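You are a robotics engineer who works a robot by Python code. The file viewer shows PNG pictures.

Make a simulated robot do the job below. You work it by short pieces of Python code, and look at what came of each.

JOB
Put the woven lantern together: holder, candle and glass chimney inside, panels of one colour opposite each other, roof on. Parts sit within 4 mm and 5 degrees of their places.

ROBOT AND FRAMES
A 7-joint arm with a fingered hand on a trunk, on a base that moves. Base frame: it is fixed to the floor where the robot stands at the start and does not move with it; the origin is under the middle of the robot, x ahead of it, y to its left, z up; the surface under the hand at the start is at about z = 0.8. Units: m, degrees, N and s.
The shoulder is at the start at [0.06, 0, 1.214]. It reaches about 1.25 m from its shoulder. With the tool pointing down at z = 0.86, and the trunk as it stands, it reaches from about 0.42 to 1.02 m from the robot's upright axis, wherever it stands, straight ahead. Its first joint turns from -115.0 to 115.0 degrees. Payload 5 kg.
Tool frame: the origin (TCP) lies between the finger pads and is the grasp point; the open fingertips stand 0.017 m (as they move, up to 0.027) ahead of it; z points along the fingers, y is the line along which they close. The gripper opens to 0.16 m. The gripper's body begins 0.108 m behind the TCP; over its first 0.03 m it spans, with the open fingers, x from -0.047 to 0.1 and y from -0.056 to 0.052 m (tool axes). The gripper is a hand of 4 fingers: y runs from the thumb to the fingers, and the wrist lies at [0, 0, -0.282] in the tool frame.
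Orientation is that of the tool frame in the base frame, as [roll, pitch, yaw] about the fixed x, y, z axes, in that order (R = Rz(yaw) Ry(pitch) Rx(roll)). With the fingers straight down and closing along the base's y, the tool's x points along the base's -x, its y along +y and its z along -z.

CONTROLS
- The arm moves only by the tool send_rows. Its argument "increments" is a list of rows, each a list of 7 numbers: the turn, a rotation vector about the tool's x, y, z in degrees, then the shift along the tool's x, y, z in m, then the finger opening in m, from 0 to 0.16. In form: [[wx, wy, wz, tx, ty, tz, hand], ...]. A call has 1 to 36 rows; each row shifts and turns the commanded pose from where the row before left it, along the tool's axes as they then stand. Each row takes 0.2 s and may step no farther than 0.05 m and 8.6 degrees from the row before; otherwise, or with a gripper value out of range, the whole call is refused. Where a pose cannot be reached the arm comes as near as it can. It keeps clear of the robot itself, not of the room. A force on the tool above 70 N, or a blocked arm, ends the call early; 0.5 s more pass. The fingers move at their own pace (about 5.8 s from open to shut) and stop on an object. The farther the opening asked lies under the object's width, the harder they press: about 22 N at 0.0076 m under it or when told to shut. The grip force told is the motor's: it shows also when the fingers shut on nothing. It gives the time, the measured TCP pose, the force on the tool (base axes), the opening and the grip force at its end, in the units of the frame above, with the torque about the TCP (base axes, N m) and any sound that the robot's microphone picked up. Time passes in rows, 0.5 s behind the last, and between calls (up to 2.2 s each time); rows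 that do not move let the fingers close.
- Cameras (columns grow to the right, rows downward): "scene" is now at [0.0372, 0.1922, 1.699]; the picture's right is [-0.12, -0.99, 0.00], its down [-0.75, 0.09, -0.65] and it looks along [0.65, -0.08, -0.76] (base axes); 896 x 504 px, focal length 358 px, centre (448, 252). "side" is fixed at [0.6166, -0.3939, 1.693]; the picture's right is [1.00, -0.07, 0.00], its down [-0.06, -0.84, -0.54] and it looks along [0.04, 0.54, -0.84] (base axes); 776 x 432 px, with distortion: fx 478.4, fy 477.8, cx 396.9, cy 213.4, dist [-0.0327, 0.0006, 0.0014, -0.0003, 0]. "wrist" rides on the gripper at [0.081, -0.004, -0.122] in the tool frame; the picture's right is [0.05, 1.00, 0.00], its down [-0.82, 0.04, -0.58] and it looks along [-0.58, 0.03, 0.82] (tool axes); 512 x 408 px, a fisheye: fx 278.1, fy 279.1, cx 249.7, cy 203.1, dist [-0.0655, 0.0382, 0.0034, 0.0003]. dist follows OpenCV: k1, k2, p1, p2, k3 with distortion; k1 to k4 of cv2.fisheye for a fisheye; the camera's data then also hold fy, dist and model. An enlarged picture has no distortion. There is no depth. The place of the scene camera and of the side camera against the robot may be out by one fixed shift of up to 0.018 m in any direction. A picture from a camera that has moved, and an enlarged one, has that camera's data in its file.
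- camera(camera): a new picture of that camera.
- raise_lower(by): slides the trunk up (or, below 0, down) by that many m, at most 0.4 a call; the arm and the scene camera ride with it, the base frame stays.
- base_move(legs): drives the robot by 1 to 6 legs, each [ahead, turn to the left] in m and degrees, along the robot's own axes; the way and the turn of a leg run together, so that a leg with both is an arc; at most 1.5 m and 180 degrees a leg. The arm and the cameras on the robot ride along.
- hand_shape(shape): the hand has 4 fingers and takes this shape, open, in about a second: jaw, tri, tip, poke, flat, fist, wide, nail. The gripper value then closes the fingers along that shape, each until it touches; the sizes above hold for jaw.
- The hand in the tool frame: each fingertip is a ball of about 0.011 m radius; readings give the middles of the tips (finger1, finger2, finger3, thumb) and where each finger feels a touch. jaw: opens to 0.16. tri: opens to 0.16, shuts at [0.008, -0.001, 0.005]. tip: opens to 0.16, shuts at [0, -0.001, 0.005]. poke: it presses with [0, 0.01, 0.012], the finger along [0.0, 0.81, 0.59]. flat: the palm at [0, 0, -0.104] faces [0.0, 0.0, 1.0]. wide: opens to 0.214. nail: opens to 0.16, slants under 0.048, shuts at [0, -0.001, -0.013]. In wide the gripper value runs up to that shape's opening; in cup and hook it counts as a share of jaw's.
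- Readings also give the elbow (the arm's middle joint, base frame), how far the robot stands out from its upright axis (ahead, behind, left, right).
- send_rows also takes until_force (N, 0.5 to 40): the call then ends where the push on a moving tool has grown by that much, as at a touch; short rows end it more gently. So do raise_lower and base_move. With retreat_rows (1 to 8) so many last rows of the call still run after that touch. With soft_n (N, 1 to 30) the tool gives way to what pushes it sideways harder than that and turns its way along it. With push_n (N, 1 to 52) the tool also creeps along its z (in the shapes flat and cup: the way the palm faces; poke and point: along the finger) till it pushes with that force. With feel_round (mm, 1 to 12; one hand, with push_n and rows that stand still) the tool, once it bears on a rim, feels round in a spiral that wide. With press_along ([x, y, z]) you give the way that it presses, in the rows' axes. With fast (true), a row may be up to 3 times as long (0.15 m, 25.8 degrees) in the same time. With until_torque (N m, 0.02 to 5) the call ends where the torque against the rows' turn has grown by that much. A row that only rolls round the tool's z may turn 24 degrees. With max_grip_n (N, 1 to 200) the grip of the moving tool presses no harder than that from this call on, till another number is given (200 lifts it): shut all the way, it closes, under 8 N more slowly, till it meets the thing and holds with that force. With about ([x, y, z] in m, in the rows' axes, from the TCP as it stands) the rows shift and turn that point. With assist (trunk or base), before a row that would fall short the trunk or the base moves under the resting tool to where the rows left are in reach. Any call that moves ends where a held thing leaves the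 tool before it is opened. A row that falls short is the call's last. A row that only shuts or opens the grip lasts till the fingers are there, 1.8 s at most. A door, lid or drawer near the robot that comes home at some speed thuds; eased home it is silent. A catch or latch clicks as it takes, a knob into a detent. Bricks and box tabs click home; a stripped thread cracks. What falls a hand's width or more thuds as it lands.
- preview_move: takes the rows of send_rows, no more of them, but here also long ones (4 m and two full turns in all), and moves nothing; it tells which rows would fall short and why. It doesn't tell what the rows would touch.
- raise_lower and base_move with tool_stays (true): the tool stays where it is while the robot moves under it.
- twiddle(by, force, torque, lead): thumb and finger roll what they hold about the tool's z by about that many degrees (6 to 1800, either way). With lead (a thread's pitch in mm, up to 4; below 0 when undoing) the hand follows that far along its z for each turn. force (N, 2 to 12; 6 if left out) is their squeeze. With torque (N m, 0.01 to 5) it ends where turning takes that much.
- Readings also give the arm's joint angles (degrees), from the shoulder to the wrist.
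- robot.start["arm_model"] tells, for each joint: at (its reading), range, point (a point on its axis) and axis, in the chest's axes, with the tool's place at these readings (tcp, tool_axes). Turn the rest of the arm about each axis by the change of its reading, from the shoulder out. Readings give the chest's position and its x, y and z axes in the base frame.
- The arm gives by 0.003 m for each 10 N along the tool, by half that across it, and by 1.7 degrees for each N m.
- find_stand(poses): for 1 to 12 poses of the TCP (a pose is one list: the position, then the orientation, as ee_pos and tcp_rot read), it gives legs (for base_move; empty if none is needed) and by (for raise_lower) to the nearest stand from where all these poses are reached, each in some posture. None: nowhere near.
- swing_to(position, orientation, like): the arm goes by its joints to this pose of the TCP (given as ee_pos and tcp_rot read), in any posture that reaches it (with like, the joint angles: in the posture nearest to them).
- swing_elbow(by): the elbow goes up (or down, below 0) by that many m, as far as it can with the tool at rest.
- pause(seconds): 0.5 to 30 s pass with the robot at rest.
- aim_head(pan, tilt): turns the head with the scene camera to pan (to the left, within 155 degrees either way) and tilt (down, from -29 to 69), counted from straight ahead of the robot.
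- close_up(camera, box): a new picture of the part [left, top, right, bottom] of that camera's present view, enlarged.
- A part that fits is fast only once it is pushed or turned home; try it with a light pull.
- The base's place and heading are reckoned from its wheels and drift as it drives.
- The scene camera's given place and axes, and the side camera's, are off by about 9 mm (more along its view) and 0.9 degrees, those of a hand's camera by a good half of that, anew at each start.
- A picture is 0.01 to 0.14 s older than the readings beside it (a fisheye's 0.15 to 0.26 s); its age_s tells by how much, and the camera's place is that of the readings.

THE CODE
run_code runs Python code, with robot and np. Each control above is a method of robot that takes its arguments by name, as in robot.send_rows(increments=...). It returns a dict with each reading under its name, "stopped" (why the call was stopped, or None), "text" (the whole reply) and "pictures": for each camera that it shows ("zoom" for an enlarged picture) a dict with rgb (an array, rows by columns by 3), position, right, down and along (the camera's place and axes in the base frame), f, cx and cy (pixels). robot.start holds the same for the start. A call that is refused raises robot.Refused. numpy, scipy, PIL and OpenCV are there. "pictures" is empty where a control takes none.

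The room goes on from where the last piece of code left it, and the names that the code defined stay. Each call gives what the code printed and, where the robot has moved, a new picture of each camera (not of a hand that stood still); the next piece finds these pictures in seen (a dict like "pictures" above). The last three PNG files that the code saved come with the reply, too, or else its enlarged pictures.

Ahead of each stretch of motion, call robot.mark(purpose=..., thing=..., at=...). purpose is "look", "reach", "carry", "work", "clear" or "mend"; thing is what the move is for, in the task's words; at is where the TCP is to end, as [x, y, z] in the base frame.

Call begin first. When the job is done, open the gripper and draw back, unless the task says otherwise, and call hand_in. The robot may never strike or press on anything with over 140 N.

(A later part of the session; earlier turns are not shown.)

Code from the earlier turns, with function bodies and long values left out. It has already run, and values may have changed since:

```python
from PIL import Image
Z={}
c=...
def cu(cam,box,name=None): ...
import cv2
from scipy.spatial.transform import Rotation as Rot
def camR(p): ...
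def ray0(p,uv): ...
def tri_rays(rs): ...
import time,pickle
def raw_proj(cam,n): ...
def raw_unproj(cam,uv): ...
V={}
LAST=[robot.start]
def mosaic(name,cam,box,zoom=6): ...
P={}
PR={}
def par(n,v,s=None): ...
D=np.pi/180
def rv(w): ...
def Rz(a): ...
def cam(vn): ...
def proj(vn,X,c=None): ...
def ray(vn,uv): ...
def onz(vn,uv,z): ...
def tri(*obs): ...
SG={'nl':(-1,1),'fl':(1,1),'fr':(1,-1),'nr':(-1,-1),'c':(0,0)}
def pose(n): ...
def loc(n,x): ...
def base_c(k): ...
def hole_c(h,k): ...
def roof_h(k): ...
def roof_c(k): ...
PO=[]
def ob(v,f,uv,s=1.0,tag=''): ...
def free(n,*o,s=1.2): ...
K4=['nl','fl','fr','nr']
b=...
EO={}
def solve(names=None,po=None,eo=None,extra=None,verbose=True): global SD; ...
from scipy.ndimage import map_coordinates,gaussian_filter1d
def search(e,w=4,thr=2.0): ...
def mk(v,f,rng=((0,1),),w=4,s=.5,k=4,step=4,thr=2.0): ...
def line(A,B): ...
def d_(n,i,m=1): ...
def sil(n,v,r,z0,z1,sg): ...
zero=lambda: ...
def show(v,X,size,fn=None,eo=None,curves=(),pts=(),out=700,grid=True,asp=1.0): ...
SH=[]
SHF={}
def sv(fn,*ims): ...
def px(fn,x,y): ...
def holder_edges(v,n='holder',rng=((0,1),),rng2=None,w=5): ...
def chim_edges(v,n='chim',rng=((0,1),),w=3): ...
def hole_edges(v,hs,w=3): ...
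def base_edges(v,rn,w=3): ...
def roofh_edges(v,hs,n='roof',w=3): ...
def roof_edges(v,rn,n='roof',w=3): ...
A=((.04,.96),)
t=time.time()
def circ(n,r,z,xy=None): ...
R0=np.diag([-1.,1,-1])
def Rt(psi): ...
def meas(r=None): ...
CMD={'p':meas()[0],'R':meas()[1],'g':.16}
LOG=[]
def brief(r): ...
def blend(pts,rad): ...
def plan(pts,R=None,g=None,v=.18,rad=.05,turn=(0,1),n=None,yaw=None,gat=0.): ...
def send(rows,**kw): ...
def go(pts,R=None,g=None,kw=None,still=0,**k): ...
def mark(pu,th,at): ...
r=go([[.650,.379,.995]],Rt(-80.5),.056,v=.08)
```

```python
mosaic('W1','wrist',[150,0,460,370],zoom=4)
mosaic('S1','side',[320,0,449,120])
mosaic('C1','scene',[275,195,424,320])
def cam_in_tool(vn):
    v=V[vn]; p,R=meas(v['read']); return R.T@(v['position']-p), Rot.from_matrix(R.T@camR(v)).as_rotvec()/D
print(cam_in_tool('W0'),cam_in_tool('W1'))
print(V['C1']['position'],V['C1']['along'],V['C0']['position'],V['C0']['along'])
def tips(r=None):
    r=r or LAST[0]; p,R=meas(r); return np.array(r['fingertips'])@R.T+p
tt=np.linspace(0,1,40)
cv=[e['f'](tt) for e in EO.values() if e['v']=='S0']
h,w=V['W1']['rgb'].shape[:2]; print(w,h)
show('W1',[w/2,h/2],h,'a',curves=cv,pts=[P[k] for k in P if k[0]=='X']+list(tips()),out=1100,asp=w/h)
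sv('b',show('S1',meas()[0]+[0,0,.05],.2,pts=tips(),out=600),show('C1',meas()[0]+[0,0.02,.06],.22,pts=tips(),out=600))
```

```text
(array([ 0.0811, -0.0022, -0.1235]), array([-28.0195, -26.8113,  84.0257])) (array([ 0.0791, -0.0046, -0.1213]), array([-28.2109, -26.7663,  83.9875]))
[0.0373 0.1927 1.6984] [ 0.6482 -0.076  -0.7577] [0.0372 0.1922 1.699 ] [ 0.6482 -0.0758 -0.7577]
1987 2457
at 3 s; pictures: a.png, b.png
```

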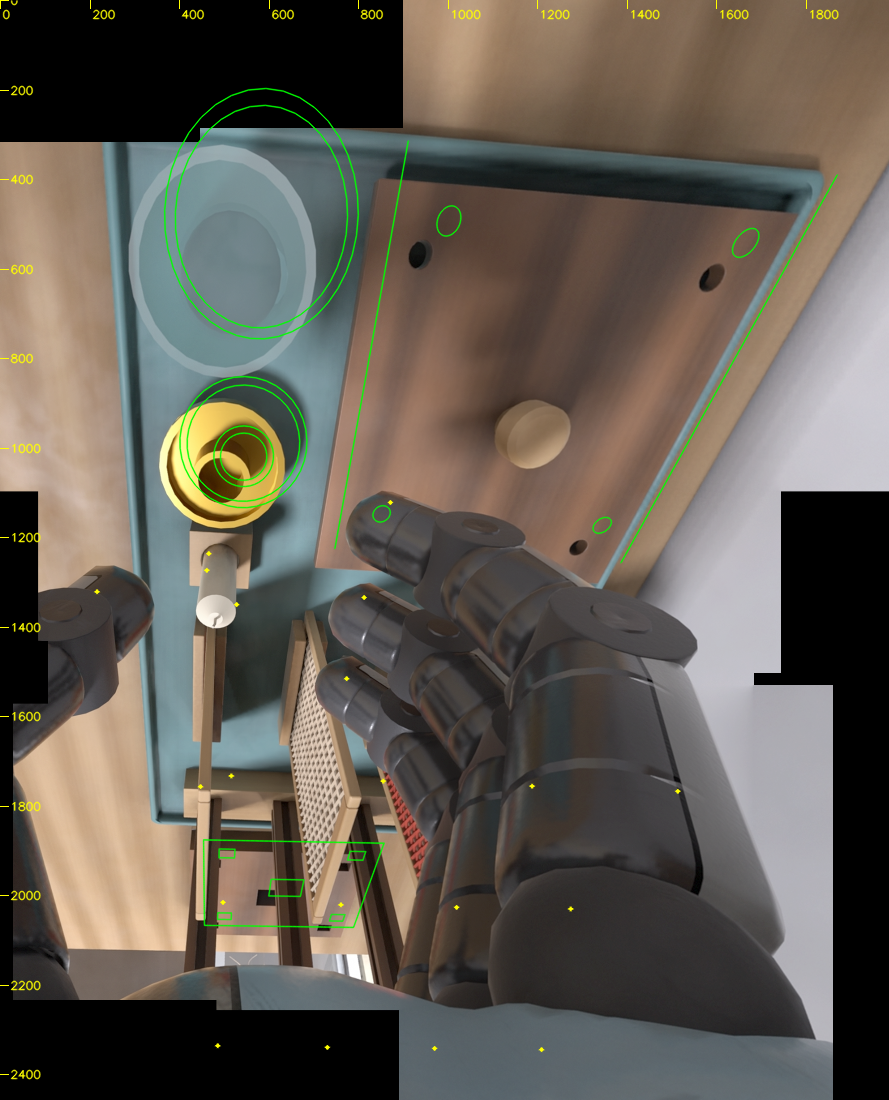

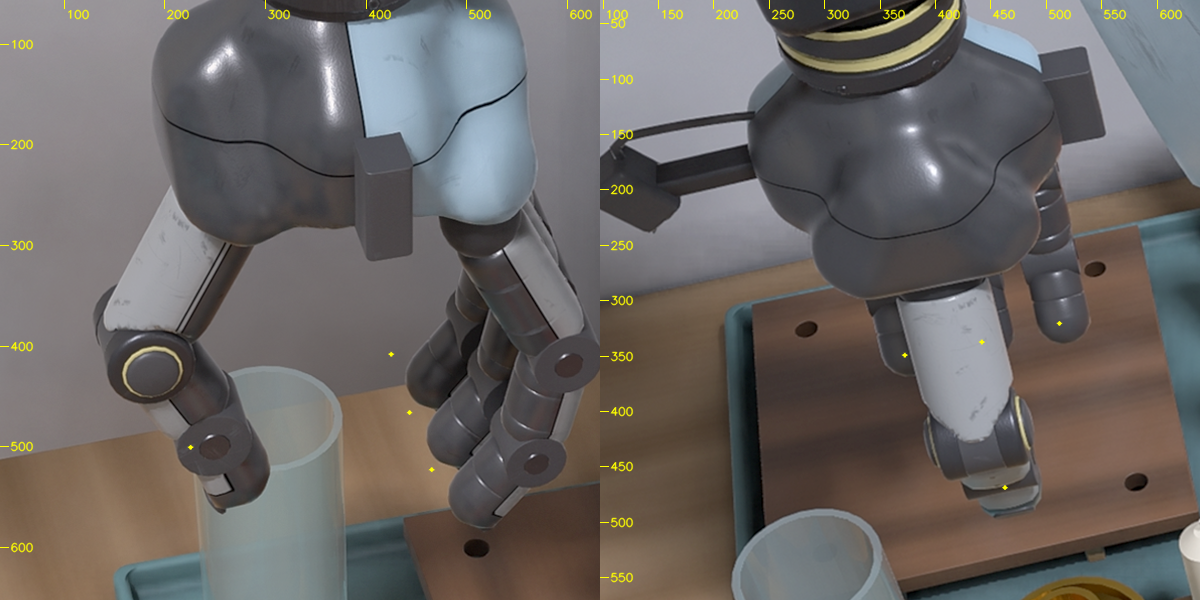

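```python
MT=np.array([.081,-.004,-.122]); MR=R0.T@camR(V['W0'])
print(MR.T)
def tcp_from_cam(p):
    R=camR(p)@MR.T; return np.array(p['position'])-R@MT,R
for vn in ['W0','W1']:
    p,R=tcp_from_cam(V[vn]); print(vn,p,Rot.from_matrix(R).as_euler('xyz',degrees=True),meas(V[vn]['read'])[0])
am=robot.start['arm_model']
def fk(r):
    q=(np.array(r['joint angles'])-am['at'])*D; R=np.eye(3); t=np.zeros(3)
    for a,pt,ang in zip(am['axis'],am['point'],q):
        a=np.array(a);a/=np.linalg.norm(a);Ri=rv(a*ang); ti=np.array(pt)-Ri@pt; t=t+R@ti; R=R@Ri
    Rc=np.array(r['chest axes']).T
    return Rc@(R@am['tcp']+t)+r['chest position'],Rc@R@np.array(am['tool_axes']).T
for r in [robot.start,LAST[0]]:
    p,R=fk(r); print('fk',p,Rot.from_matrix(R).as_euler('xyz',degrees=True))
print('cmd disp',CMD['p']-meas(robot.start)[0],'cam disp',tcp_from_cam(V['W1'])[0]-tcp_from_cam(V['W0'])[0])
print(LAST[0]['pictures'].keys(),[ (LAST[0]['pictures'][k]['position']) for k in LAST[0]['pictures']],seen['wrist']['position'],V['W1']['position'])
```

```text
[[ 0.0531  0.9986  0.0006]
 [-0.8154  0.0437 -0.5773]
 [-0.5765  0.0302  0.8166]]
W0 [0.5414 0.3399 1.1437] [180.   0. 180.] [0.5415 0.3385 1.1422]
W1 [0.6492 0.3793 0.9957] [179.761    0.1931  99.2643] [0.6494 0.3814 0.9963]
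fk [0.5415 0.3386 1.1434] [ 179.997     0.0289 -179.9558]
fk [0.6508 0.3787 0.9955] [179.8607   0.145   99.2709]
cmd disp [ 0.1085  0.0405 -0.1472] cam disp [ 0.1078  0.0394 -0.148 ]
dict_keys([]) [] [0.6316 0.4589 1.1174] [0.6316 0.4589 1.1174]
at 3 s; pictures: none, as the robot has not moved
```

```python
KEY='fingertips at the last pose, as now bent (base frame)'
def pv(row): return np.array(robot.preview_move(increments=[list(map(float,row))+[CMD['g']]])[KEY])
t=time.time()
a0=pv([0]*6); print(a0,time.time()-t)
print(pv([0]*6))
az=pv([0,0,0,0,0,-3]); ax=pv([0,0,0,3,0,0]); print(time.time()-t)
zc=-(az-a0).mean(0)/3; xc=(ax-a0).mean(0)/3; Rc=np.stack([xc,np.cross(zc,xc),zc],1); print(Rot.from_matrix(Rc).as_euler('xyz',degrees=True))
b=pv([0,0,180,0,0,0]); c=pv([180,0,0,0,0,0]); print((a0+b).mean(0)/2,(a0+c).mean(0)/2,time.time()-t)
```

```text
[[0.682 0.415 0.99 ]
 [0.687 0.385 0.99 ]
 [0.692 0.356 0.99 ]
 [0.609 0.372 0.992]] 0.12310504913330078
[[0.682 0.415 0.99 ]
 [0.687 0.385 0.99 ]
 [0.692 0.356 0.99 ]
 [0.609 0.372 0.992]]
Traceback (most recent call last):
  File "code14", line 7, in <module>
    az=pv([0,0,0,0,0,-3]); ax=pv([0,0,0,3,0,0]); print(time.time()-t)
  File "code14", line 3, in pv
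    def pv(row): return np.array(robot.preview_move(increments=[list(map(float,row))+[CMD['g']]])[KEY])
                                 ~~~~~~~~~~~~~~~~~~^^^^^^^^^^^^^^^^^^^^^^^^^^^^^^^^^^^^^^^^^^^^^^
Refused: -3.0 is not a number from -1.5 to 1.5
at 3 s; pictures: scene, wrist, side
```

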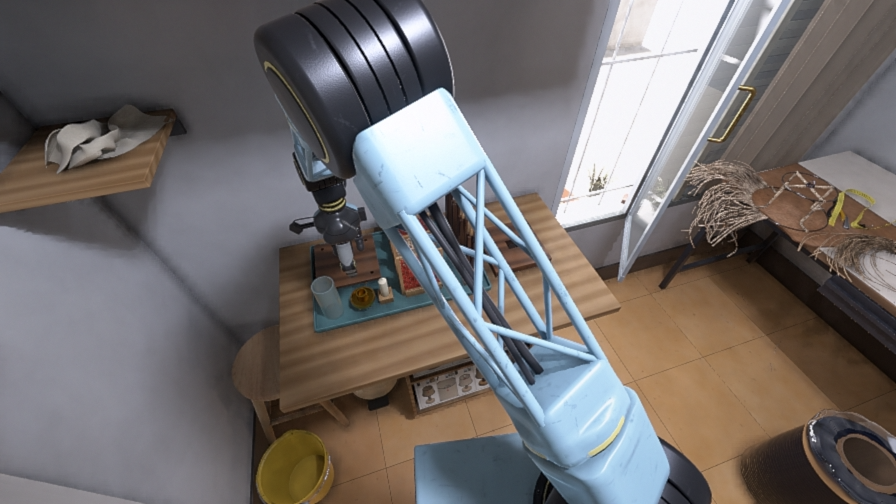

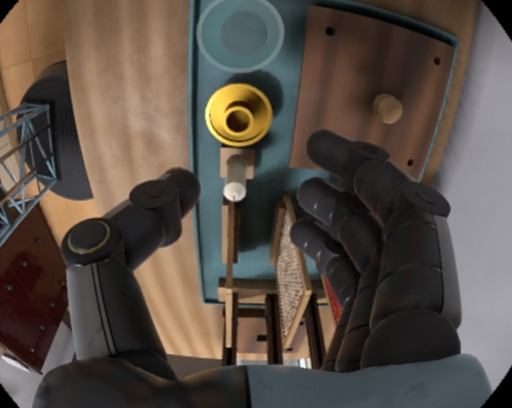

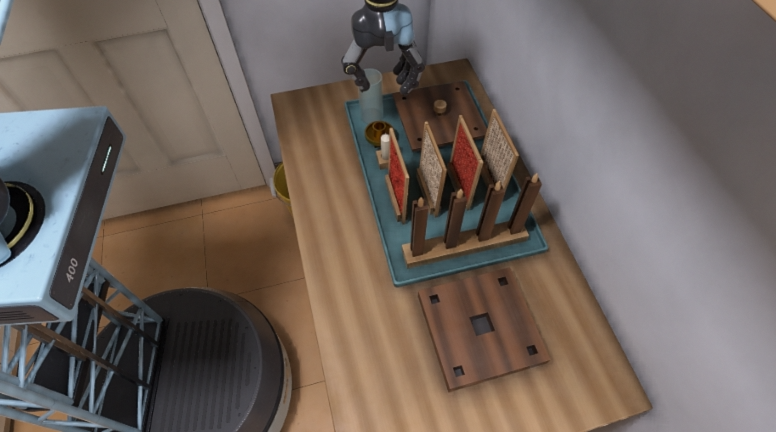

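```python
def sync(verbose=True):
    rng=np.random.default_rng(0)
    a0=pv([0]*6); az=pv([0,0,0,0,0,-1.4]); ax=pv([0,0,0,1.4,0,0]); ay=pv([0,0,0,0,1.4,0])
    M=np.stack([(ax-a0).mean(0),(ay-a0).mean(0),-(az-a0).mean(0)],1)/1.4; U,S,Vt=np.linalg.svd(M); Rc=U@Vt
    ps=[];tp=[]
    for i in range(3):
        m=[]
        for w in ([0,0,0],[180,0,0],[0,180,0],[0,0,180]):
            d=rng.uniform(-.003,.003,3); m.append(pv(w+list(d))-Rc@d)
        ps.append(np.mean(m,(0,1)))
        tp.append(np.mean([(mm-ps[-1])@Rc*s for mm,s in zip(m,([1,1,1],[1,-1,-1],[-1,1,-1],[-1,-1,1]))],0))
    p=np.mean(ps,0)
    if verbose: print('  sync: cmd',p,'diff mm',(p-CMD['p'])*1000,'deg',Rot.from_matrix(Rc@CMD['R'].T).as_rotvec()/D)
    return p,Rc,np.mean(tp,0)
t=time.time(); s=sync(); print(s[2],time.time()-t)
A1=lambda x,y:px('a',x,y)[1]
for k,uv in {'nl':(420,254),'fl':(711,277),'fr':(578,547)}.items(): ob('W1',roof_h(k),A1(*uv),3,'tmp')
ob('W1',lambda:P['holder'][:3],A1(222,477),3,'tmp'); ob('W1',lambda:P['Xwick'],A1(214,623),4,'tmp')
ob('W1',lambda:P['Xp1l'],A1(204,797),4,'tmp');ob('W1',lambda:P['Xp2l'],A1(353,803),4,'tmp')
for v in ['W0','W1']: par('d_'+v,np.zeros(6),np.array([.08*D]*3+[.0006]*3))
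solve(); solve()
for n in P:
    if n[0]!='X': print(n,P[n],SD[n])
```

```text
sync: cmd [0.6499 0.379  0.996 ] diff mm [-0.1389  0.0213  1.0206] deg [-0.1219 -0.0101 -0.0848]
[[ 0.0298  0.0379  0.006 ]
 [ 0.      0.0379  0.006 ]
 [-0.0301  0.0379  0.006 ]
 [-0.     -0.0411  0.004 ]] 6.147438049316406
cost 89.8 n 2914
cost 89.8 n 2914
side [-0.0018  0.0126  0.0087 -0.0074  0.0029  0.0091] [0.0008 0.0025 0.0037 0.0032 0.0029 0.0056]
scene [ 0.0106 -0.0015  0.0064 -0.0055  0.0085 -0.0012] [0.0007 0.003  0.0033 0.0029 0.0025 0.0053]
wrist [-0.0018  0.0046 -0.0062 -0.0005 -0.0037 -0.0059] [0.0015 0.0028 0.0037 0.0011 0.0022 0.0028]
fs [-0.0001 -0.0007 -0.    ] [0.0017 0.0024 0.0021]
base [ 0.7984 -0.102   0.8265  0.1814] [0.0022 0.0027 0.0042 0.0044]
base_d [0.0951 0.0702 0.0084 0.0187] [0.0006 0.0004 0.0001 0.0001]
roof [0.7901 0.434  0.8304 0.1652] [0.0015 0.0014 0.0041 0.0044]
roof_d [0.0952 0.0053 0.0301 0.016 ] [0.0006 0.     0.0006 0.005 ]
holder [0.6395 0.3764 0.8591 0.1658] [0.0009 0.0009 0.004  0.02  ]
holder_d [ 0.0155  0.0121  0.035   0.0311 -0.0191 -0.034  -0.027 ] [0.0001 0.0001 0.0002 0.0002 0.0002 0.005  0.005 ]
chim [ 0.6246  0.4642  0.9298 -0.    ] [0.0011 0.0013 0.0038 0.01  ]
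chim_d [ 0.0291  0.0259 -0.124 ] [0.0002 0.0002 0.005 ]
d_W0 [ 0.0005 -0.0005 -0.0015 -0.     -0.0002 -0.    ] [0.0013 0.0013 0.0013 0.0006 0.0006 0.0006]
d_W1 [0.0003 0.0005 0.0018 0.0001 0.0002 0.0001] [0.0014 0.0013 0.0013 0.0006 0.0006 0.0006]
at 3 s; pictures: scene, wrist, side
```

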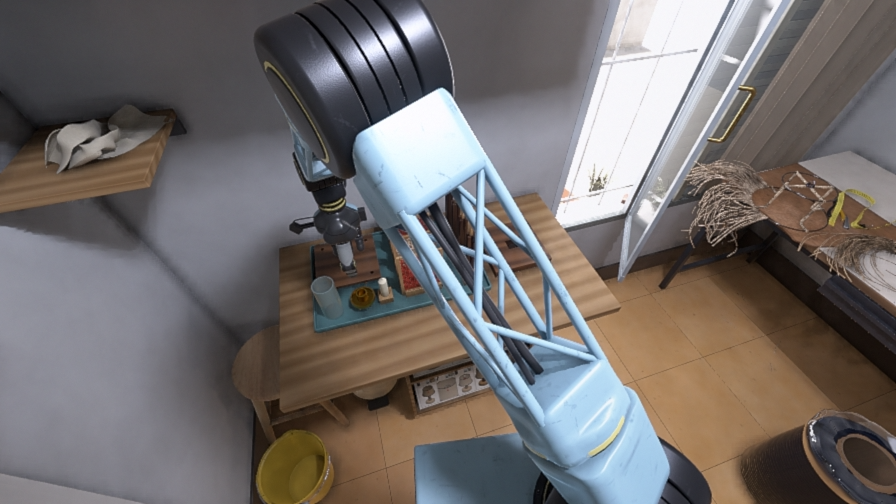

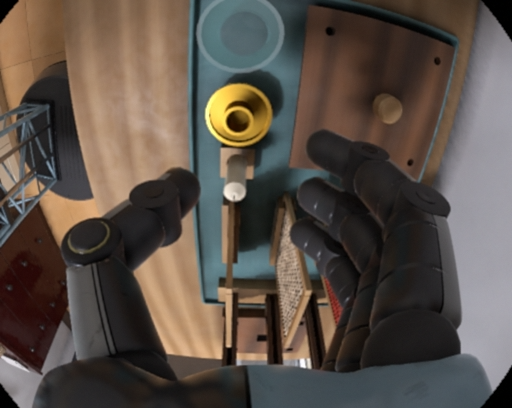

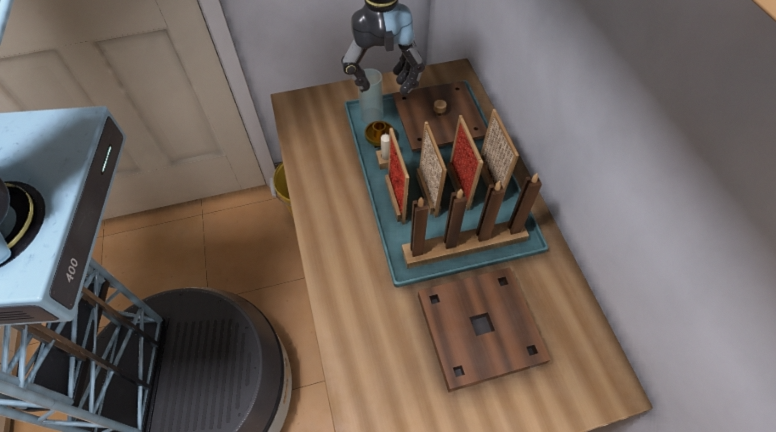

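```python
CMD['p'],CMD['R']=s[0],s[1]
ST={}
def fuse(r,wp,cmd=None):
    es=[(meas(r),1.,1.),(tcp_from_cam(wp),1.,1.),(fk(r),.7,.7)]+([((cmd[0],cmd[1]),2.,.4)] if cmd is not None else [])
    p=sum(e[0][0]*e[1] for e in es)/sum(e[1] for e in es)
    R=Rot.from_matrix([e[0][1] for e in es]).mean(weights=[e[2] for e in es]).as_matrix()
    return p,R,[e[0] for e in es]
def add_station(k,r,wp,cmd,tp):
    p,R,es=fuse(r,wp,cmd); ST[k]=dict(p=p,R=R,tips=tp,es=es,read={a:b for a,b in r.items() if a!='pictures'}); par('h%s'%k,np.zeros(6),np.array([.07*D]*3+[.0005]*3))
def hand(k): d=P['h%s'%k]; return ST[k]['p']+d[3:],rv(d[:3])@ST[k]['R']
add_station(0,robot.start,V['W0'],(np.array([.5414,.339,1.1432]),R0),np.array([[.03,.0897,.007],[0,.0897,.007],[-.03,.0897,.007],[0,-.092,.004]]))
add_station(1,LAST[0],V['W1'],s,s[2])
for v in ['W0','W1']: P.pop('d_'+v); PR.pop('d_'+v)
for n in V: V[n]['st']=int(n[1:])
def cam(vn):
    v=V[vn]; c=P[v['cam']]
    if v['cam']=='wrist':
        p,Rh=hand(v['st']); Rn=Rh@MR; on=p+Rh@MT
    else:
        if 'R' not in v: v['R']=camR(v)
        Rn=v['R']; on=v['position']
    R=Rn@rv(c[:3]); o=on+Rn@c[3:]; k='d_'+vn
    if k in P: R=rv(P[k][:3])@R; o=o+P[k][3:]
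    return o,R,v['f']*(1+P['fs'][['side','scene','wrist'].index(v['cam'])]),np.array([v['cx'],v['cy']])
par('d_C1',np.zeros(6),np.array([.01*D]*3+[.0003]*3))
PO[:]=[o for o in PO if o[4]!='tmp']
EO.update(roofh_edges('W1',['nl','fl','fr'],w=6)); EO.update(holder_edges('W1',w=5)); EO.update(chim_edges('W1',w=7))
EO.update(roof_edges('W1',{0:A,1:((.04,.9),),2:((.85,.98),),3:A},w=6))
EO.update(hole_edges('W1',['fr'],w=5))
EO.update(roofh_edges('C1',['fl','fr','nr']))
for it in range(2):
    solve()
    for e in EO.values(): search(e,3)
def tipX(k,i): p,R=hand(k); return p+R@ST[k]['tips'][i]
par('tipr',[.011,.0125],.001)
def sph(v,C,r):
    def f(t):
        o,R,_,_=cam(v); c=C(); d=c-o; L=np.linalg.norm(d); d/=L; e1=np.cross(R[:,1],d); e1/=np.linalg.norm(e1); e2=np.cross(d,e1); rr=r()
        return c-d*rr*rr/L+rr*np.sqrt(1-rr*rr/L/L)*(np.cos(2*np.pi*t)[:,None]*e1+np.sin(2*np.pi*t)[:,None]*e2)
    return f
def tipf(v,i): return sph(v,lambda:tipX(V[v]['st'],i),d_('tipr',int(i==3)))
def tipc(v): return [tipf(v,i)(tt) for i in range(4)]
for n in ['side','scene','wrist','base','base_d','holder','h0','h1']: print(n,P[n],SD[n])
show('W1',hand(1)[0],.075,'a',curves=tipc('W1'),out=600,asp=1.7)
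sv('b',show('S1',hand(1)[0],.085,curves=tipc('S1'),out=450,asp=1.5),show('C1',hand(1)[0],.1,curves=tipc('C1'),out=450))
```

```text
cost 126.9 n 3700
cost 120.2 n 3710
side [-0.0021  0.0143  0.0107 -0.0087  0.0015  0.0105] [0.0007 0.0024 0.0036 0.0031 0.0025 0.0047]
scene [ 0.0108  0.0003  0.0082 -0.0078  0.0077  0.0013] [0.0006 0.0029 0.0033 0.0027 0.0024 0.0044]
wrist [-0.0004  0.0025 -0.0061  0.0009 -0.002  -0.0059] [0.001  0.0026 0.0035 0.0009 0.002  0.0027]
base [ 0.798  -0.1014  0.8279  0.1788] [0.002  0.0021 0.0037 0.0043]
base_d [0.0949 0.0701 0.0084 0.0187] [0.0004 0.0003 0.     0.0001]
holder [0.6406 0.3765 0.8603 0.1658] [0.0007 0.0007 0.0037 0.02  ]
h0 [ 0.0016 -0.0017 -0.0029  0.0001 -0.0002  0.0002] [0.001  0.0009 0.0009 0.0005 0.0005 0.0005]
h1 [ 0.0012  0.0019  0.0032  0.0002  0.0005 -0.0001] [0.0009 0.001  0.0009 0.0005 0.0005 0.0005]
at 3 s; pictures: a.png, b.png
```

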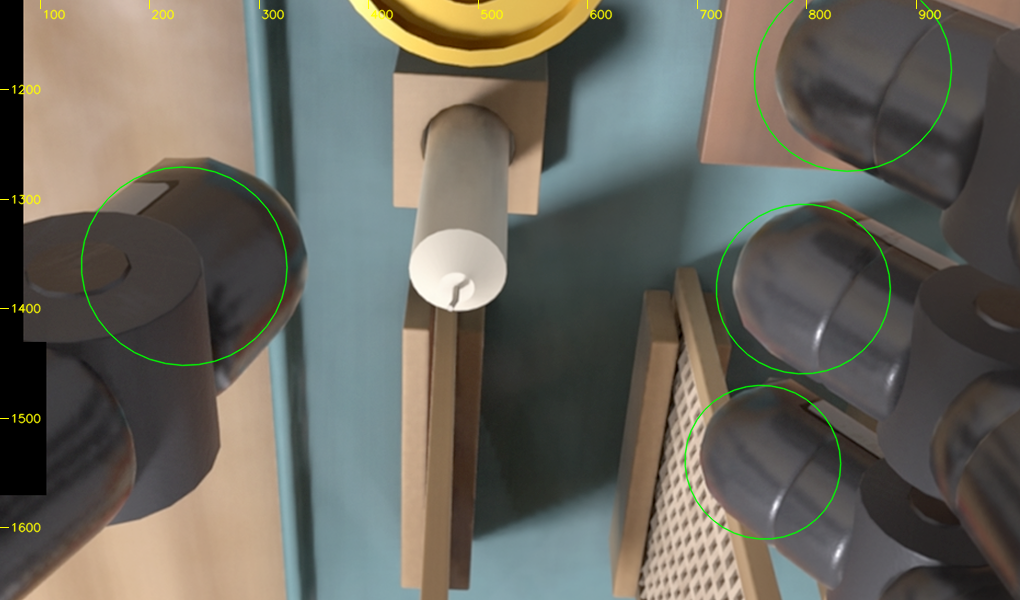

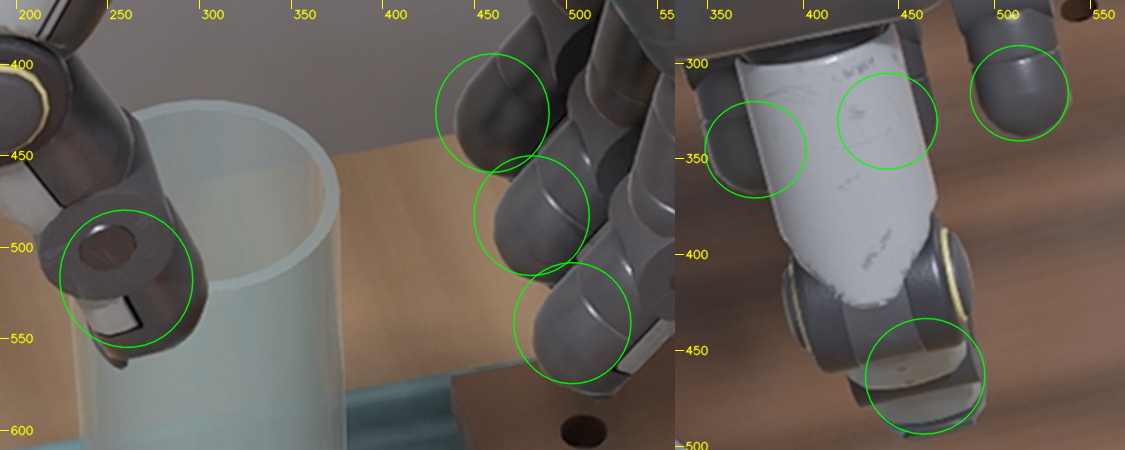

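```python
HS=np.array([.12*D,.12*D,.2*D]+[.0006]*3)
for k in (0,1): PR['h%d'%k]=(np.zeros(6),HS)
par('tipr',[.0105,.0125],.0005)
def tip_edges(v,arcs,w): return {(v,'tip',i):mk(v,tipf(v,i),(a,),w=w,s=1. if V[v]['cam']!='wrist' else 1.5,k=5) for i,a in arcs.items()}
for v,d in [('W1',(17,-2)),('S1',(9,2))]:
    for i in range(4): ob(v,lambda i=i:tipX(1,i),proj(v,tipX(1,i))+d,1,'tmp')
solve(); PO[:]=[o for o in PO if o[4]!='tmp']
EO.update(tip_edges('W1',{0:(.35,.72),1:(.35,.72),2:(.35,.68),3:(-.22,.08)},8))
EO.update(tip_edges('S1',{0:(.3,.56),1:(.3,.53),2:(.25,.52),3:(-.03,.2)},5))
EO.update(tip_edges('C1',{0:(.28,.48),2:(.02,.48)},4))
for it in range(2):
    solve()
    for e in EO.values(): search(e,3)
for n in ['side','scene','wrist','fs','base','base_d','holder','holder_d','chim','chim_d','roof','h0','h1','tipr','Xpin1','Xpin4','Xp1l','Xp1r','Xwick','Xcbb_nr']: print(n,P[n],SD[n])
show('W1',hand(1)[0],.075,'a',eo=EO.values(),out=450,asp=1.7)
sv('b',show('S1',hand(1)[0],.085,eo=EO.values(),out=350,asp=1.5),show('C1',hand(1)[0],.1,eo=EO.values(),out=350))
```

```text
cost 121.6 n 3728
cost 133.4 n 3951
cost 131.4 n 3950
side [-0.0017  0.0117  0.0052 -0.0068 -0.001   0.0145] [0.0007 0.0015 0.0022 0.0021 0.0011 0.0029]
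scene [ 0.0106 -0.0048  0.004  -0.0042  0.0063  0.0058] [0.0006 0.0019 0.002  0.0018 0.0009 0.0028]
wrist [ 0.0003  0.0052 -0.0092 -0.0016 -0.0012 -0.007 ] [0.0015 0.0016 0.0017 0.0003 0.0003 0.0005]
fs [ 0.0001 -0.0021  0.0001] [0.0016 0.002  0.0009]
base [ 0.7979 -0.0976  0.8313  0.1849] [0.0014 0.0014 0.0008 0.0027]
base_d [0.0943 0.0696 0.0084 0.0186] [0.0003 0.0002 0.     0.0001]
holder [0.6387 0.376  0.8638 0.1658] [0.0005 0.0005 0.0007 0.02  ]
holder_d [ 0.0154  0.0119  0.0347  0.0308 -0.0189 -0.034  -0.027 ] [0.0001 0.     0.0001 0.0001 0.0001 0.005  0.005 ]
chim [ 0.6236  0.4629  0.9339 -0.    ] [0.0005 0.0005 0.0006 0.01  ]
chim_d [ 0.0288  0.0257 -0.124 ] [0.0001 0.0001 0.005 ]
roof [0.7879 0.4338 0.8352 0.1688] [0.0007 0.0007 0.0007 0.0026]
h0 [ 0.0027 -0.0022 -0.0007 -0.0002  0.0007 -0.0004] [0.0015 0.0015 0.0022 0.0005 0.0005 0.0005]
h1 [ 0.0011  0.0031  0.0056  0.0006 -0.0003  0.0005] [0.0015 0.0015 0.0022 0.0005 0.0005 0.0005]
tipr [0.0104 0.0126] [0.0001 0.0002]
Xpin1 [0.6929 0.0615 1.0222] [0.001  0.001  0.0007]
Xpin4 [0.8992 0.0966 1.0221] [0.0012 0.0012 0.0007]
Xp1l [0.6581 0.2618 0.9742] [0.0006 0.0006 0.0007]
Xp1r [0.6779 0.1449 0.975 ] [0.0008 0.0009 0.0009]
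Xwick [0.649  0.3135 0.906 ] [0.0008 0.0007 0.0012]
Xcbb_nr [0.6336 0.2909 0.8105] [0.0006 0.0006 0.001 ]
at 3 s; pictures: a.png, b.png
```

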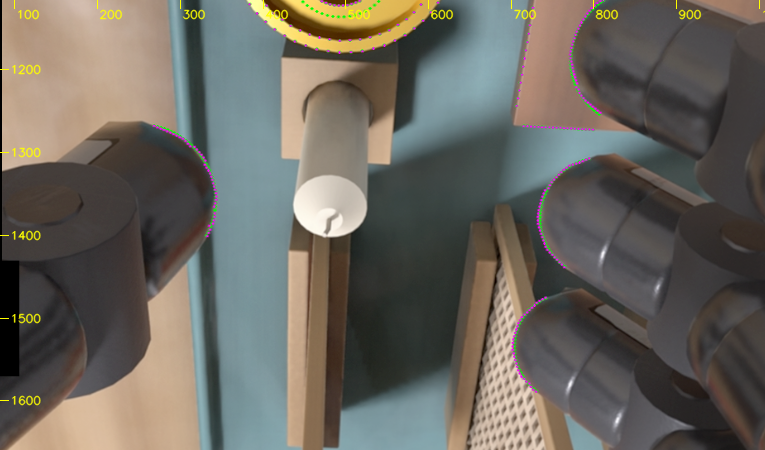

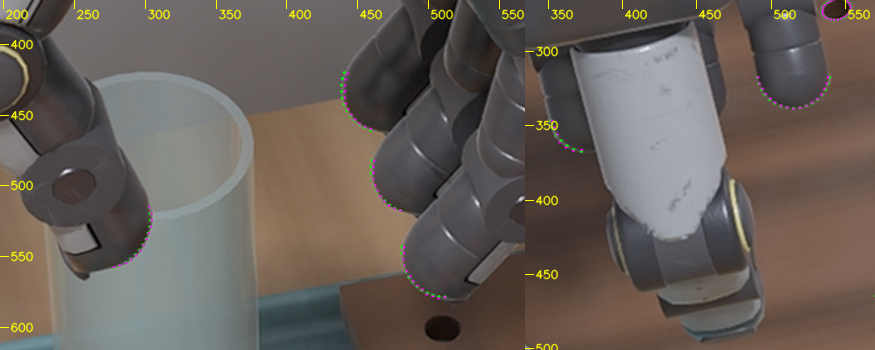

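```python
for n,c in [('c_holder2','scene'),('s_holder2','side')]:
    V[n]=dict(Z[n]); V[n].update(cam=c,st=0,cx=Z[n]['cx']-.5,cy=Z[n]['cy']-.5)
zt=P['Xcbb_nr'][2]; H=P['holder'][:3]
for v,uv in [('c_holder2',(380,391)),('c_holder2',(537,352)),('s_holder2',(314,412))]:
    X=onz(v,uv,zt)-H; print(X,np.hypot(X[0],X[1])/2**.5,(np.arctan2(X[1],X[0])/D-45)%90)
print('centre hole floor', tri_rays([ray('S0',(908,1550)),(hole_c('c','fl')(),np.array([0,0,1.]))]), tri_rays([ray('S0',(755,1870)),(hole_c('nr','fl')(),np.array([0,0,1.]))]))
par('candle',[.648,.3135,.896,0,0,0],[1,1,1,.001,.02,.02]); par('candle_d',[.0105,.0038,.005],.003)
def candle_edges(v,n='candle',w=4,z=(-.005,-.05),sides=(-1,1),rng=((0,1),)):
    e={(v,n,'s',sg):mk(v,sil(n,v,d_('candle_d',0),lambda:z[0],lambda:z[1],sg),w=w) for sg in sides}
    if rng: e[(v,n,0)]=mk(v,circ(n,d_('candle_d',0),zero),rng,w=w,k=8)
    return e
X,e=tri(('W1',(482,1365)),('W0',(640,361)),('S0',(304,477)),('C0',(495,638))); print(X,e); P['candle'][:3]=X
E={}
for v in ['W0','W1','C0']: E.update(candle_edges(v))
E.update(candle_edges('S0',sides=(-1,),rng=((.3,.9),)))
def fit(names,E,ws=(3,2),po=(),extra=()):
    for w in ws:
        solve(names,list(po),list(E.values()),list(extra),False)
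        for e in E.values(): search(e,w)
    solve(names,list(po),list(E.values()),list(extra))
    for n in names:
        if len(P[n]) in(4,6) and not n.endswith('_d') and n[0]!='h' or n.startswith('holder') and not n.endswith('_d'): print(n,P[n][:3],P[n][3:]/D,'sd',SD[n][:3]*1000,SD[n][3:]/D)
        else: print(n,P[n],SD[n])
fit(['candle','candle_d'],E)
E2={('S0',9):mk('S0',circ('holder',d_('holder_d',2),d_('holder_d',5)),((.58,.76),),w=6),('C0',9):mk('C0',circ('holder',d_('holder_d',2),d_('holder_d',5)),((.4,.7),),w=6),
('S0',8):mk('S0',circ('holder',d_('holder_d',0),d_('holder_d',6)),((.55,.76),),w=6),('C0',8):mk('C0',circ('holder',d_('holder_d',0),d_('holder_d',6)),((.35,.7),),w=6),('W0',8):mk('W0',circ('holder',d_('holder_d',0),d_('holder_d',6)),((.35,.7),),w=6)}
E2.update({k:e for k,e in EO.items() if k[1]=='holder'})
fit(['holder_d'],E2)
sv('a',*[show(v,[.643,.34,.86],.125,eo=list(E.values())+list(E2.values()),out=450,asp=.8 if v in('S0','W1') else 1.1) for v in ['S0','C0','W1']])
```

```text
[-0.0204  0.013  -0.0533] 0.01710652070674576 12.36649696446861
[-0.0144 -0.0206 -0.0533] 0.01776137004045687 9.971859879071559
[-0.0135 -0.0204 -0.0533] 0.017310927758688168 11.419952338029873
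centre hole floor (array([ 0.8127, -0.0759,  0.8091]), [np.float64(8.588898582300544e-05), np.float64(8.588898582301784e-05)]) (array([ 0.7492, -0.1693,  0.8045]), [np.float64(0.00035684451514027477), np.float64(0.0003568445151402738)])
[0.6496 0.3134 0.8921] [0.6085 0.2297 0.7007 0.3984]
cost 8.5 n 273
candle [0.65   0.3134 0.8922] [-0.      0.0192  0.0359] sd [0.0456 0.0466 0.0778] [0.0573 0.1237 0.1248]
candle_d [0.011  0.0038 0.005 ] [0.    0.003 0.003]
cost 21.8 n 871
holder_d [ 0.0154  0.0119  0.0347  0.0308 -0.0189 -0.0338 -0.0258] [0.     0.     0.     0.     0.0001 0.0003 0.0001]
at 3 s; pictures: a.png
```

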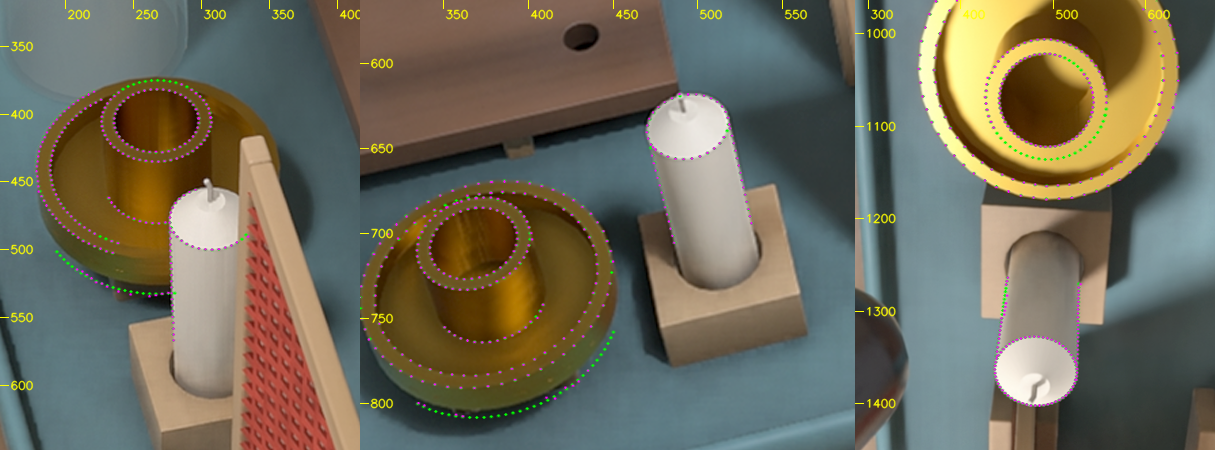

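```python
def station(contact=False):
    s=sync(); CMD['p'],CMD['R']=s[0],s[1]
    k=max(ST)+1; wp=robot.camera(camera='wrist')['pictures']['wrist']
    add_station(k,LAST[0],wp,None if contact else s,s[2]); ST[k]['cmd']=s[:2]
    print('  station',k,'hand',ST[k]['p'],'-cmd mm',(ST[k]['p']-s[0])*1000,'tips mm',(s[2]*1000).round(1).tolist()); return k
def snap(c,k,Xs,m=.02,zoom=None,tag=''):
    name={'side':'S','scene':'C','wrist':'W'}[c]+str(k)+tag
    p=dict(robot.camera(camera=c)['pictures'][c]); p.update(cam=c,st=k); V['_']=p
    o,R,f,cc=cam('_'); Y=(np.atleast_2d(Xs)-o)@R
    n=np.concatenate([(Y[:,:2]+[a*m,b*m])/Y[:,2:] for a in(-1,1) for b in(-1,1)])
    uv=raw_proj(c,n); mosaic(name,c,[*uv.min(0),*uv.max(0)],zoom or (4 if c=='wrist' else 6))['st']=k; return name
print(hand(1)[0]-CMD['p'])
H=P['holder'][:3].copy()
mark('reach','holder',[H[0],H[1],.8635])
r=go([[H[0],H[1],.94],[H[0],H[1],.8635]],Rt(-80.35),.044,v=.08,rad=.03)
k=station()
snap('wrist',k,[H+[.04,0,0],H-[.04,0,0],P['candle'][:3]],.035); snap('side',k,[H],.06); snap('scene',k,[H],.06)
E=holder_edges('W2',rng=((.12,.44),(.6,.9)),rng2=((.25,.45),),w=10); E.update(candle_edges('W2',w=10,z=(-.004,-.03)))
show('W2',H,.085,'a',eo=E.values(),curves=tipc('W2'),out=550,asp=1.3)
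sv('b',*[show(v,H,.1,curves=tipc(v),out=400) for v in('S2','C2')])
```

```text
[0.0005 0.0002 0.0004]
t 5.7 pos [0.6384, 0.376, 0.863] rot [179.9, 0.1, 99.6] F [0.1, -0.2, 0.5] T [-0.01, 0.0, -0.03] open 0.0437 grip 0.2 stopped None
  tips [[0.0291, 0.0338, 0.006], [-0.0005, 0.0329, 0.006], [-0.03, 0.0327, 0.0061], [-0.0001, -0.0351, 0.0035]] q [-40.8, 49.5, -10.7, 98.3, 14.7, 33.6, 12.1] chest [0.0005, 0.0002, 1.2141]
   {"joints allow a turn about the tool's z of": [200.0, -240.0]}
  rows 10 meas-cmd mm [-0.2755 -0.0037 -0.5   ] deg [-0.0819 -0.1153 -0.0499]
  sync: cmd [0.6387 0.3761 0.8632] diff mm [ 0.0413  0.142  -0.3134] deg [-0.0153  0.      0.0091]
  station 2 hand [0.6387 0.3759 0.8632] -cmd mm [-0.0084 -0.2524  0.0294] tips mm [[30.1, 32.9, 6.1], [-0.1, 32.8, 6.1], [-29.9, 32.9, 6.1], [0.1, -35.2, 4.1]]
at 6 s; pictures: scene, wrist, side, a.png, b.png
```

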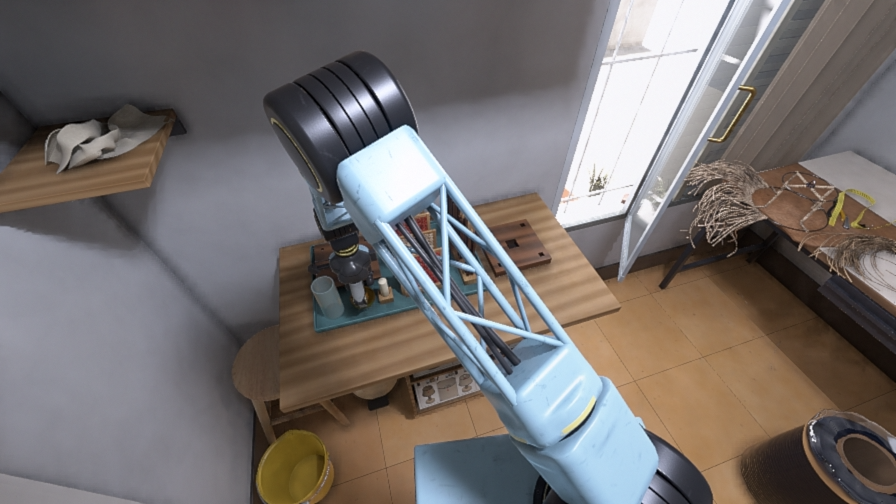

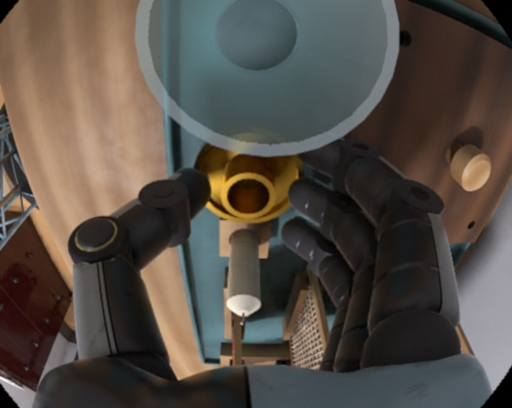

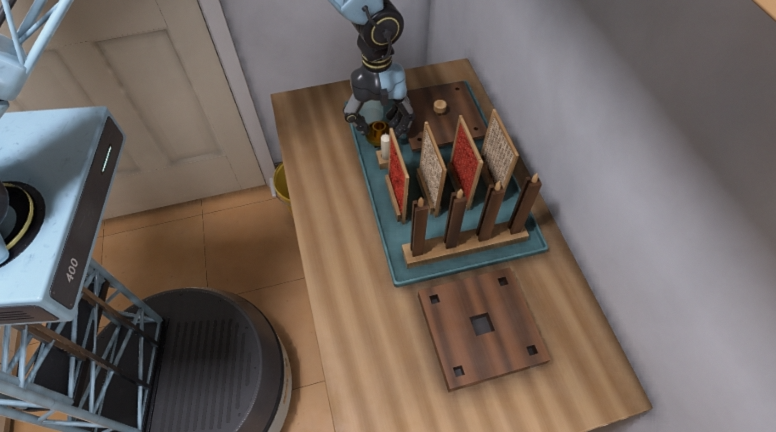

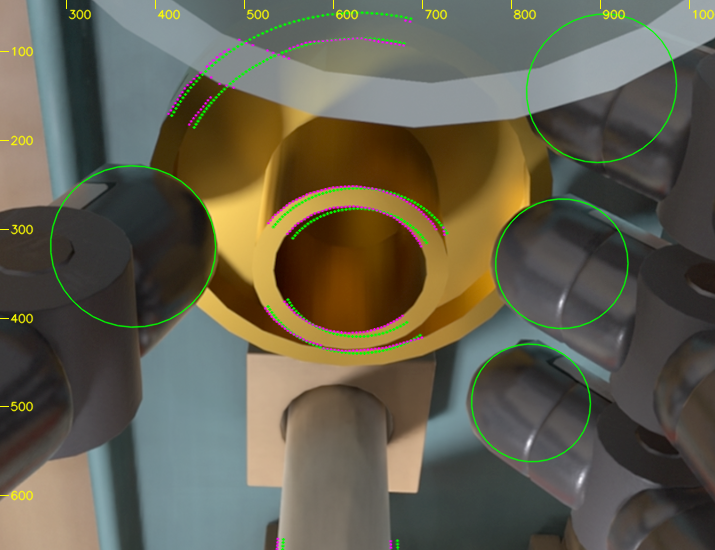

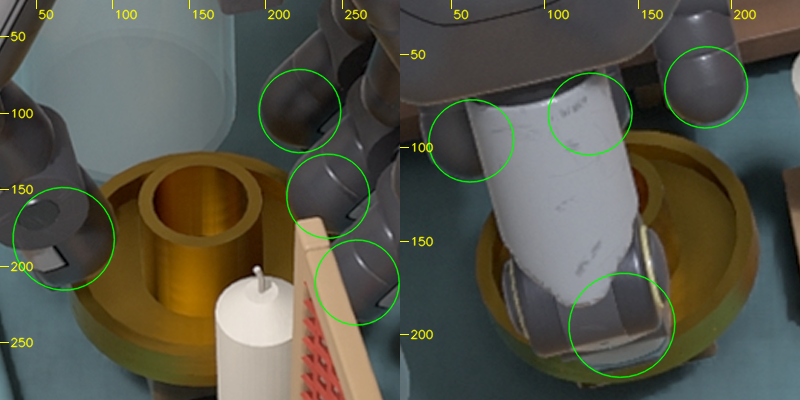

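```python
PR['h2']=(np.zeros(6),HS)
def add_station(k,r,wp,cmd,tp):
    p,R,es=fuse(r,wp,cmd); ST[k]=dict(p=p,R=R,tips=tp,es=es,read={a:b for a,b in r.items() if a!='pictures'}); par('h%s'%k,np.zeros(6),HS)
mosaic('W2b','wrist',[130,30,500,240],zoom=3)['st']=2
for v in ['W0','W1','C0']: EO.update(candle_edges(v))
EO.update(candle_edges('S0',sides=(-1,),rng=((.3,.9),)))
EO.update({k:e for k,e in holder_edges('W2',w=8).items() if k[2]<2}); EO.update(candle_edges('W2',w=10,z=(-.004,-.03)))
EO.update(tip_edges('W2',{1:(.35,.72),2:(.35,.68),3:(-.22,.08)},5)); EO.update(tip_edges('S2',{0:(.3,.56),1:(.3,.53),3:(-.03,.2)},3))
solve()
EO.update(chim_edges('W2b',rng=((.55,.98),),w=12)); EO.update(roofh_edges('W2b',['nl'],w=8))
for it in range(2):
    solve()
    for e in EO.values(): search(e,3)
def rep(ns=('side','scene','wrist','fs','base','base_d')):
    for n in ns: print(n,P[n],SD[n])
rep(); rep(['holder','h0','h1','h2'])
p,R=hand(2); print('holder in tool',(P['holder'][:3]-p)@R*1000)
def grip(g,n=1,**kw):
    r=send([[0]*6+[g]]*n,**kw); CMD['g']=g; return r
if abs(((P['holder'][:3]-p)@R)[0])<.0008:
    r=grip(.023,2); k=station()
```

```text
cost 195.9 n 4564
cost 223.6 n 4744
cost 190.9 n 4770
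side [-0.0015  0.0122  0.0063 -0.0073  0.0012  0.0096] [0.0007 0.0013 0.002  0.0018 0.0009 0.0025]
scene [ 0.0108 -0.004   0.005  -0.0034  0.007   0.0004] [0.0006 0.0017 0.0018 0.0016 0.0008 0.0025]
wrist [-0.0002  0.004  -0.0087 -0.0013 -0.0014 -0.008 ] [0.0013 0.0014 0.0014 0.0003 0.0002 0.0004]
fs [-0.     -0.0015  0.0002] [0.0015 0.0019 0.0008]
base [ 0.7984 -0.1006  0.8297  0.1837] [0.0012 0.0011 0.0006 0.0023]
base_d [0.0949 0.07   0.0084 0.0187] [0.0002 0.0001 0.     0.0001]
holder [0.6388 0.376  0.8624 0.1658] [0.0004 0.0004 0.0005 0.02  ]
h0 [ 0.003  -0.0018 -0.0009 -0.0004  0.0005 -0.0004] [0.0013 0.0013 0.0019 0.0004 0.0004 0.0005]
h1 [ 0.0018  0.0029  0.0053  0.0007 -0.0005 -0.0002] [0.0012 0.0012 0.0019 0.0004 0.0004 0.0004]
h2 [-0.0019 -0.0008 -0.      0.001   0.0011  0.001 ] [0.0012 0.0013 0.0019 0.0004 0.0004 0.0004]
holder in tool [-0.874  -0.9847  1.7888]
at 6 s; pictures: 122_zoom.png, 123_zoom.png, 124_zoom.png
```

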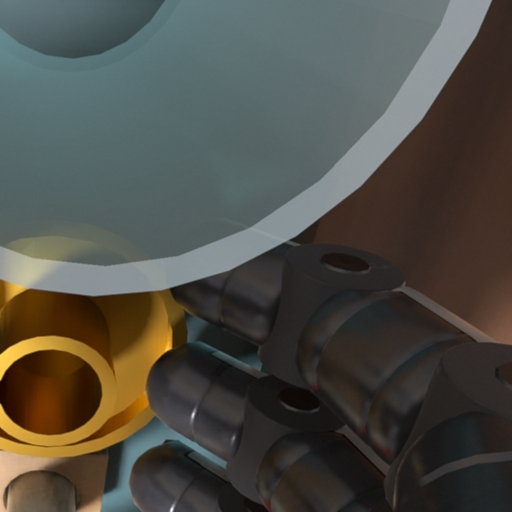

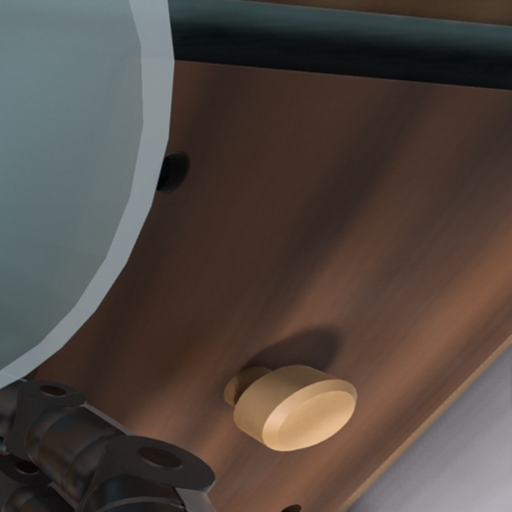

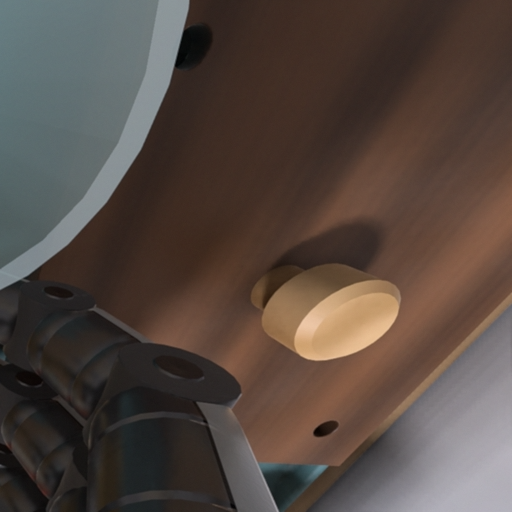

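```python
for kk in [kk for kk in EO if kk[0]=='W2b']: EO.pop(kk)
for it in range(2):
    solve()
    for e in EO.values(): search(e,3)
def resid(E,thr=.7):
    for kk,e in E.items():
        a=((proj(e['v'],e['f'](e['t']))-e['q'])*e['n']).sum(1)
        if len(a) and np.median(np.abs(a))>thr: print('   res',kk,len(a),'med',np.median(a).round(2),'abs',np.median(np.abs(a)).round(2))
resid(EO); rep(); rep(['holder','h0','h1','h2','tipr'])
p,R=hand(2); print('holder in tool',(P['holder'][:3]-p)@R*1000)
def nopic(): Image.new('RGB',(8,8)).save('n.png')
nopic()
```

```text
cost 167.7 n 4594
cost 167.5 n 4593
   res ('S0', 'hole', 'nr', 2) 19 med 1.0 abs 1.0
   res ('S0', 'base', 0) 60 med -0.26 abs 0.75
   res ('W1', 'tip', 0) 38 med -0.33 abs 1.15
   res ('W1', 'tip', 3) 41 med -0.49 abs 0.87
   res ('S1', 'tip', 0) 12 med -1.5 abs 1.5
   res ('S1', 'tip', 1) 11 med -0.85 abs 0.85
   res ('S1', 'tip', 2) 13 med -0.82 abs 1.05
   res ('W2', 'tip', 1) 28 med 2.35 abs 2.35
   res ('W2', 'tip', 2) 22 med 1.58 abs 1.76
   res ('W2', 'tip', 3) 42 med 0.69 abs 1.05
   res ('S2', 'tip', 0) 11 med 1.25 abs 1.25
   res ('S2', 'tip', 1) 7 med 2.16 abs 2.16
side [-0.0015  0.0116  0.0054 -0.0067  0.0013  0.0098] [0.0007 0.0013 0.002  0.0018 0.0009 0.0025]
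scene [ 0.0108 -0.0046  0.0041 -0.0027  0.0069  0.001 ] [0.0006 0.0017 0.0018 0.0016 0.0008 0.0025]
wrist [-0.0007  0.0049 -0.0093 -0.0015 -0.0014 -0.0079] [0.0014 0.0015 0.0014 0.0003 0.0002 0.0004]
fs [ 0.0001 -0.0017 -0.    ] [0.0016 0.0019 0.0009]
base [ 0.7985 -0.1004  0.8297  0.1847] [0.0012 0.0011 0.0006 0.0023]
base_d [0.0948 0.07   0.0084 0.0187] [0.0002 0.0001 0.     0.0001]
holder [0.6385 0.3758 0.8624 0.1658] [0.0004 0.0004 0.0005 0.02  ]
h0 [ 0.0026 -0.0013 -0.0009 -0.0006  0.0004 -0.0005] [0.0014 0.0014 0.0019 0.0004 0.0004 0.0005]
h1 [ 0.0021  0.0034  0.0054  0.0005 -0.0006 -0.0002] [0.0014 0.0014 0.0019 0.0004 0.0004 0.0004]
h2 [-0.0022 -0.001   0.0003  0.0007  0.0008  0.0008] [0.0017 0.0017 0.002  0.0004 0.0004 0.0004]
tipr [0.0104 0.0127] [0.0001 0.0002]
holder in tool [-0.7288 -1.0924  1.6178]
at 6 s; pictures: n.png
```

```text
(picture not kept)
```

```python
r=grip(.023,2)
if r['grip_force']>10 and r['opening']>.025:
    B=P['base'][:3].copy(); psiB=P['base'][3]/D
    mark('carry','holder',[B[0],B[1],.862])
    p0=CMD['p']
    r=go([[p0[0],p0[1],1.13],[B[0],B[1],1.13],[B[0],B[1],.90]],Rt(psiB-90),v=.2,rad=[.09,.08])
k=station()
X=hand(k)[0]
snap('wrist',k,[X,B,B+[.07,.07,0],B+[-.07,-.07,0],B+[.07,-.07,0],B+[-.07,.07,0]],.03); snap('side',k,[X,B],.12); snap('scene',k,[X,B],.12)
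show('W3',X-[0,0,.02],.17,'a',curves=cv,out=650,asp=1.1)
sv('b',*[show(v,X-[0,0,.03],.14,curves=tipc(v),out=550) for v in('S3','C3')])
```

```text
t 7.4 pos [0.6382, 0.3763, 0.8634] rot [179.8, 0.0, 99.6] F [-0.8, 0.0, 1.3] T [0.0, -0.02, 0.01] open 0.0241 grip 6.0 stopped None
  tips [[0.0299, 0.0162, 0.0044], [-0.0004, 0.027, 0.0065], [-0.03, 0.0156, 0.004], [-0.0003, -0.0216, 0.003]] q [-40.9, 49.4, -10.7, 98.4, 14.7, 33.5, 12.1] chest [0.0004, 0.0002, 1.2141]
   {'mean force': [0.0, -0.04, 0.5], 'touch': [None, [-0.0004, 0.0189, 0.0063], None, [-0.0013, -0.0121, 0.0038]], "joints allow a turn about the tool's z of": [200.0, -240.0]}
  sync: cmd [0.6386 0.3761 0.8632] diff mm [-0.0835 -0.0833  0.0001] deg [ 0.      0.0153 -0.0186]
  station 3 hand [0.6385 0.3761 0.8635] -cmd mm [-0.1238  0.0698  0.3094] tips mm [[30.0, 16.2, 4.1], [-0.0, 27.0, 7.1], [-29.9, 16.1, 4.1], [0.0, -22.1, 3.1]]
Traceback (most recent call last):
  File "code22", line 10, in <module>
    snap('wrist',k,[X,B,B+[.07,.07,0],B+[-.07,-.07,0],B+[.07,-.07,0],B+[-.07,.07,0]],.03); snap('side',k,[X,B],.12); snap('scene',k,[X,B],.12)
                      ^
NameError: name 'B' is not defined
at 7 s; pictures: scene, wrist, side
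```

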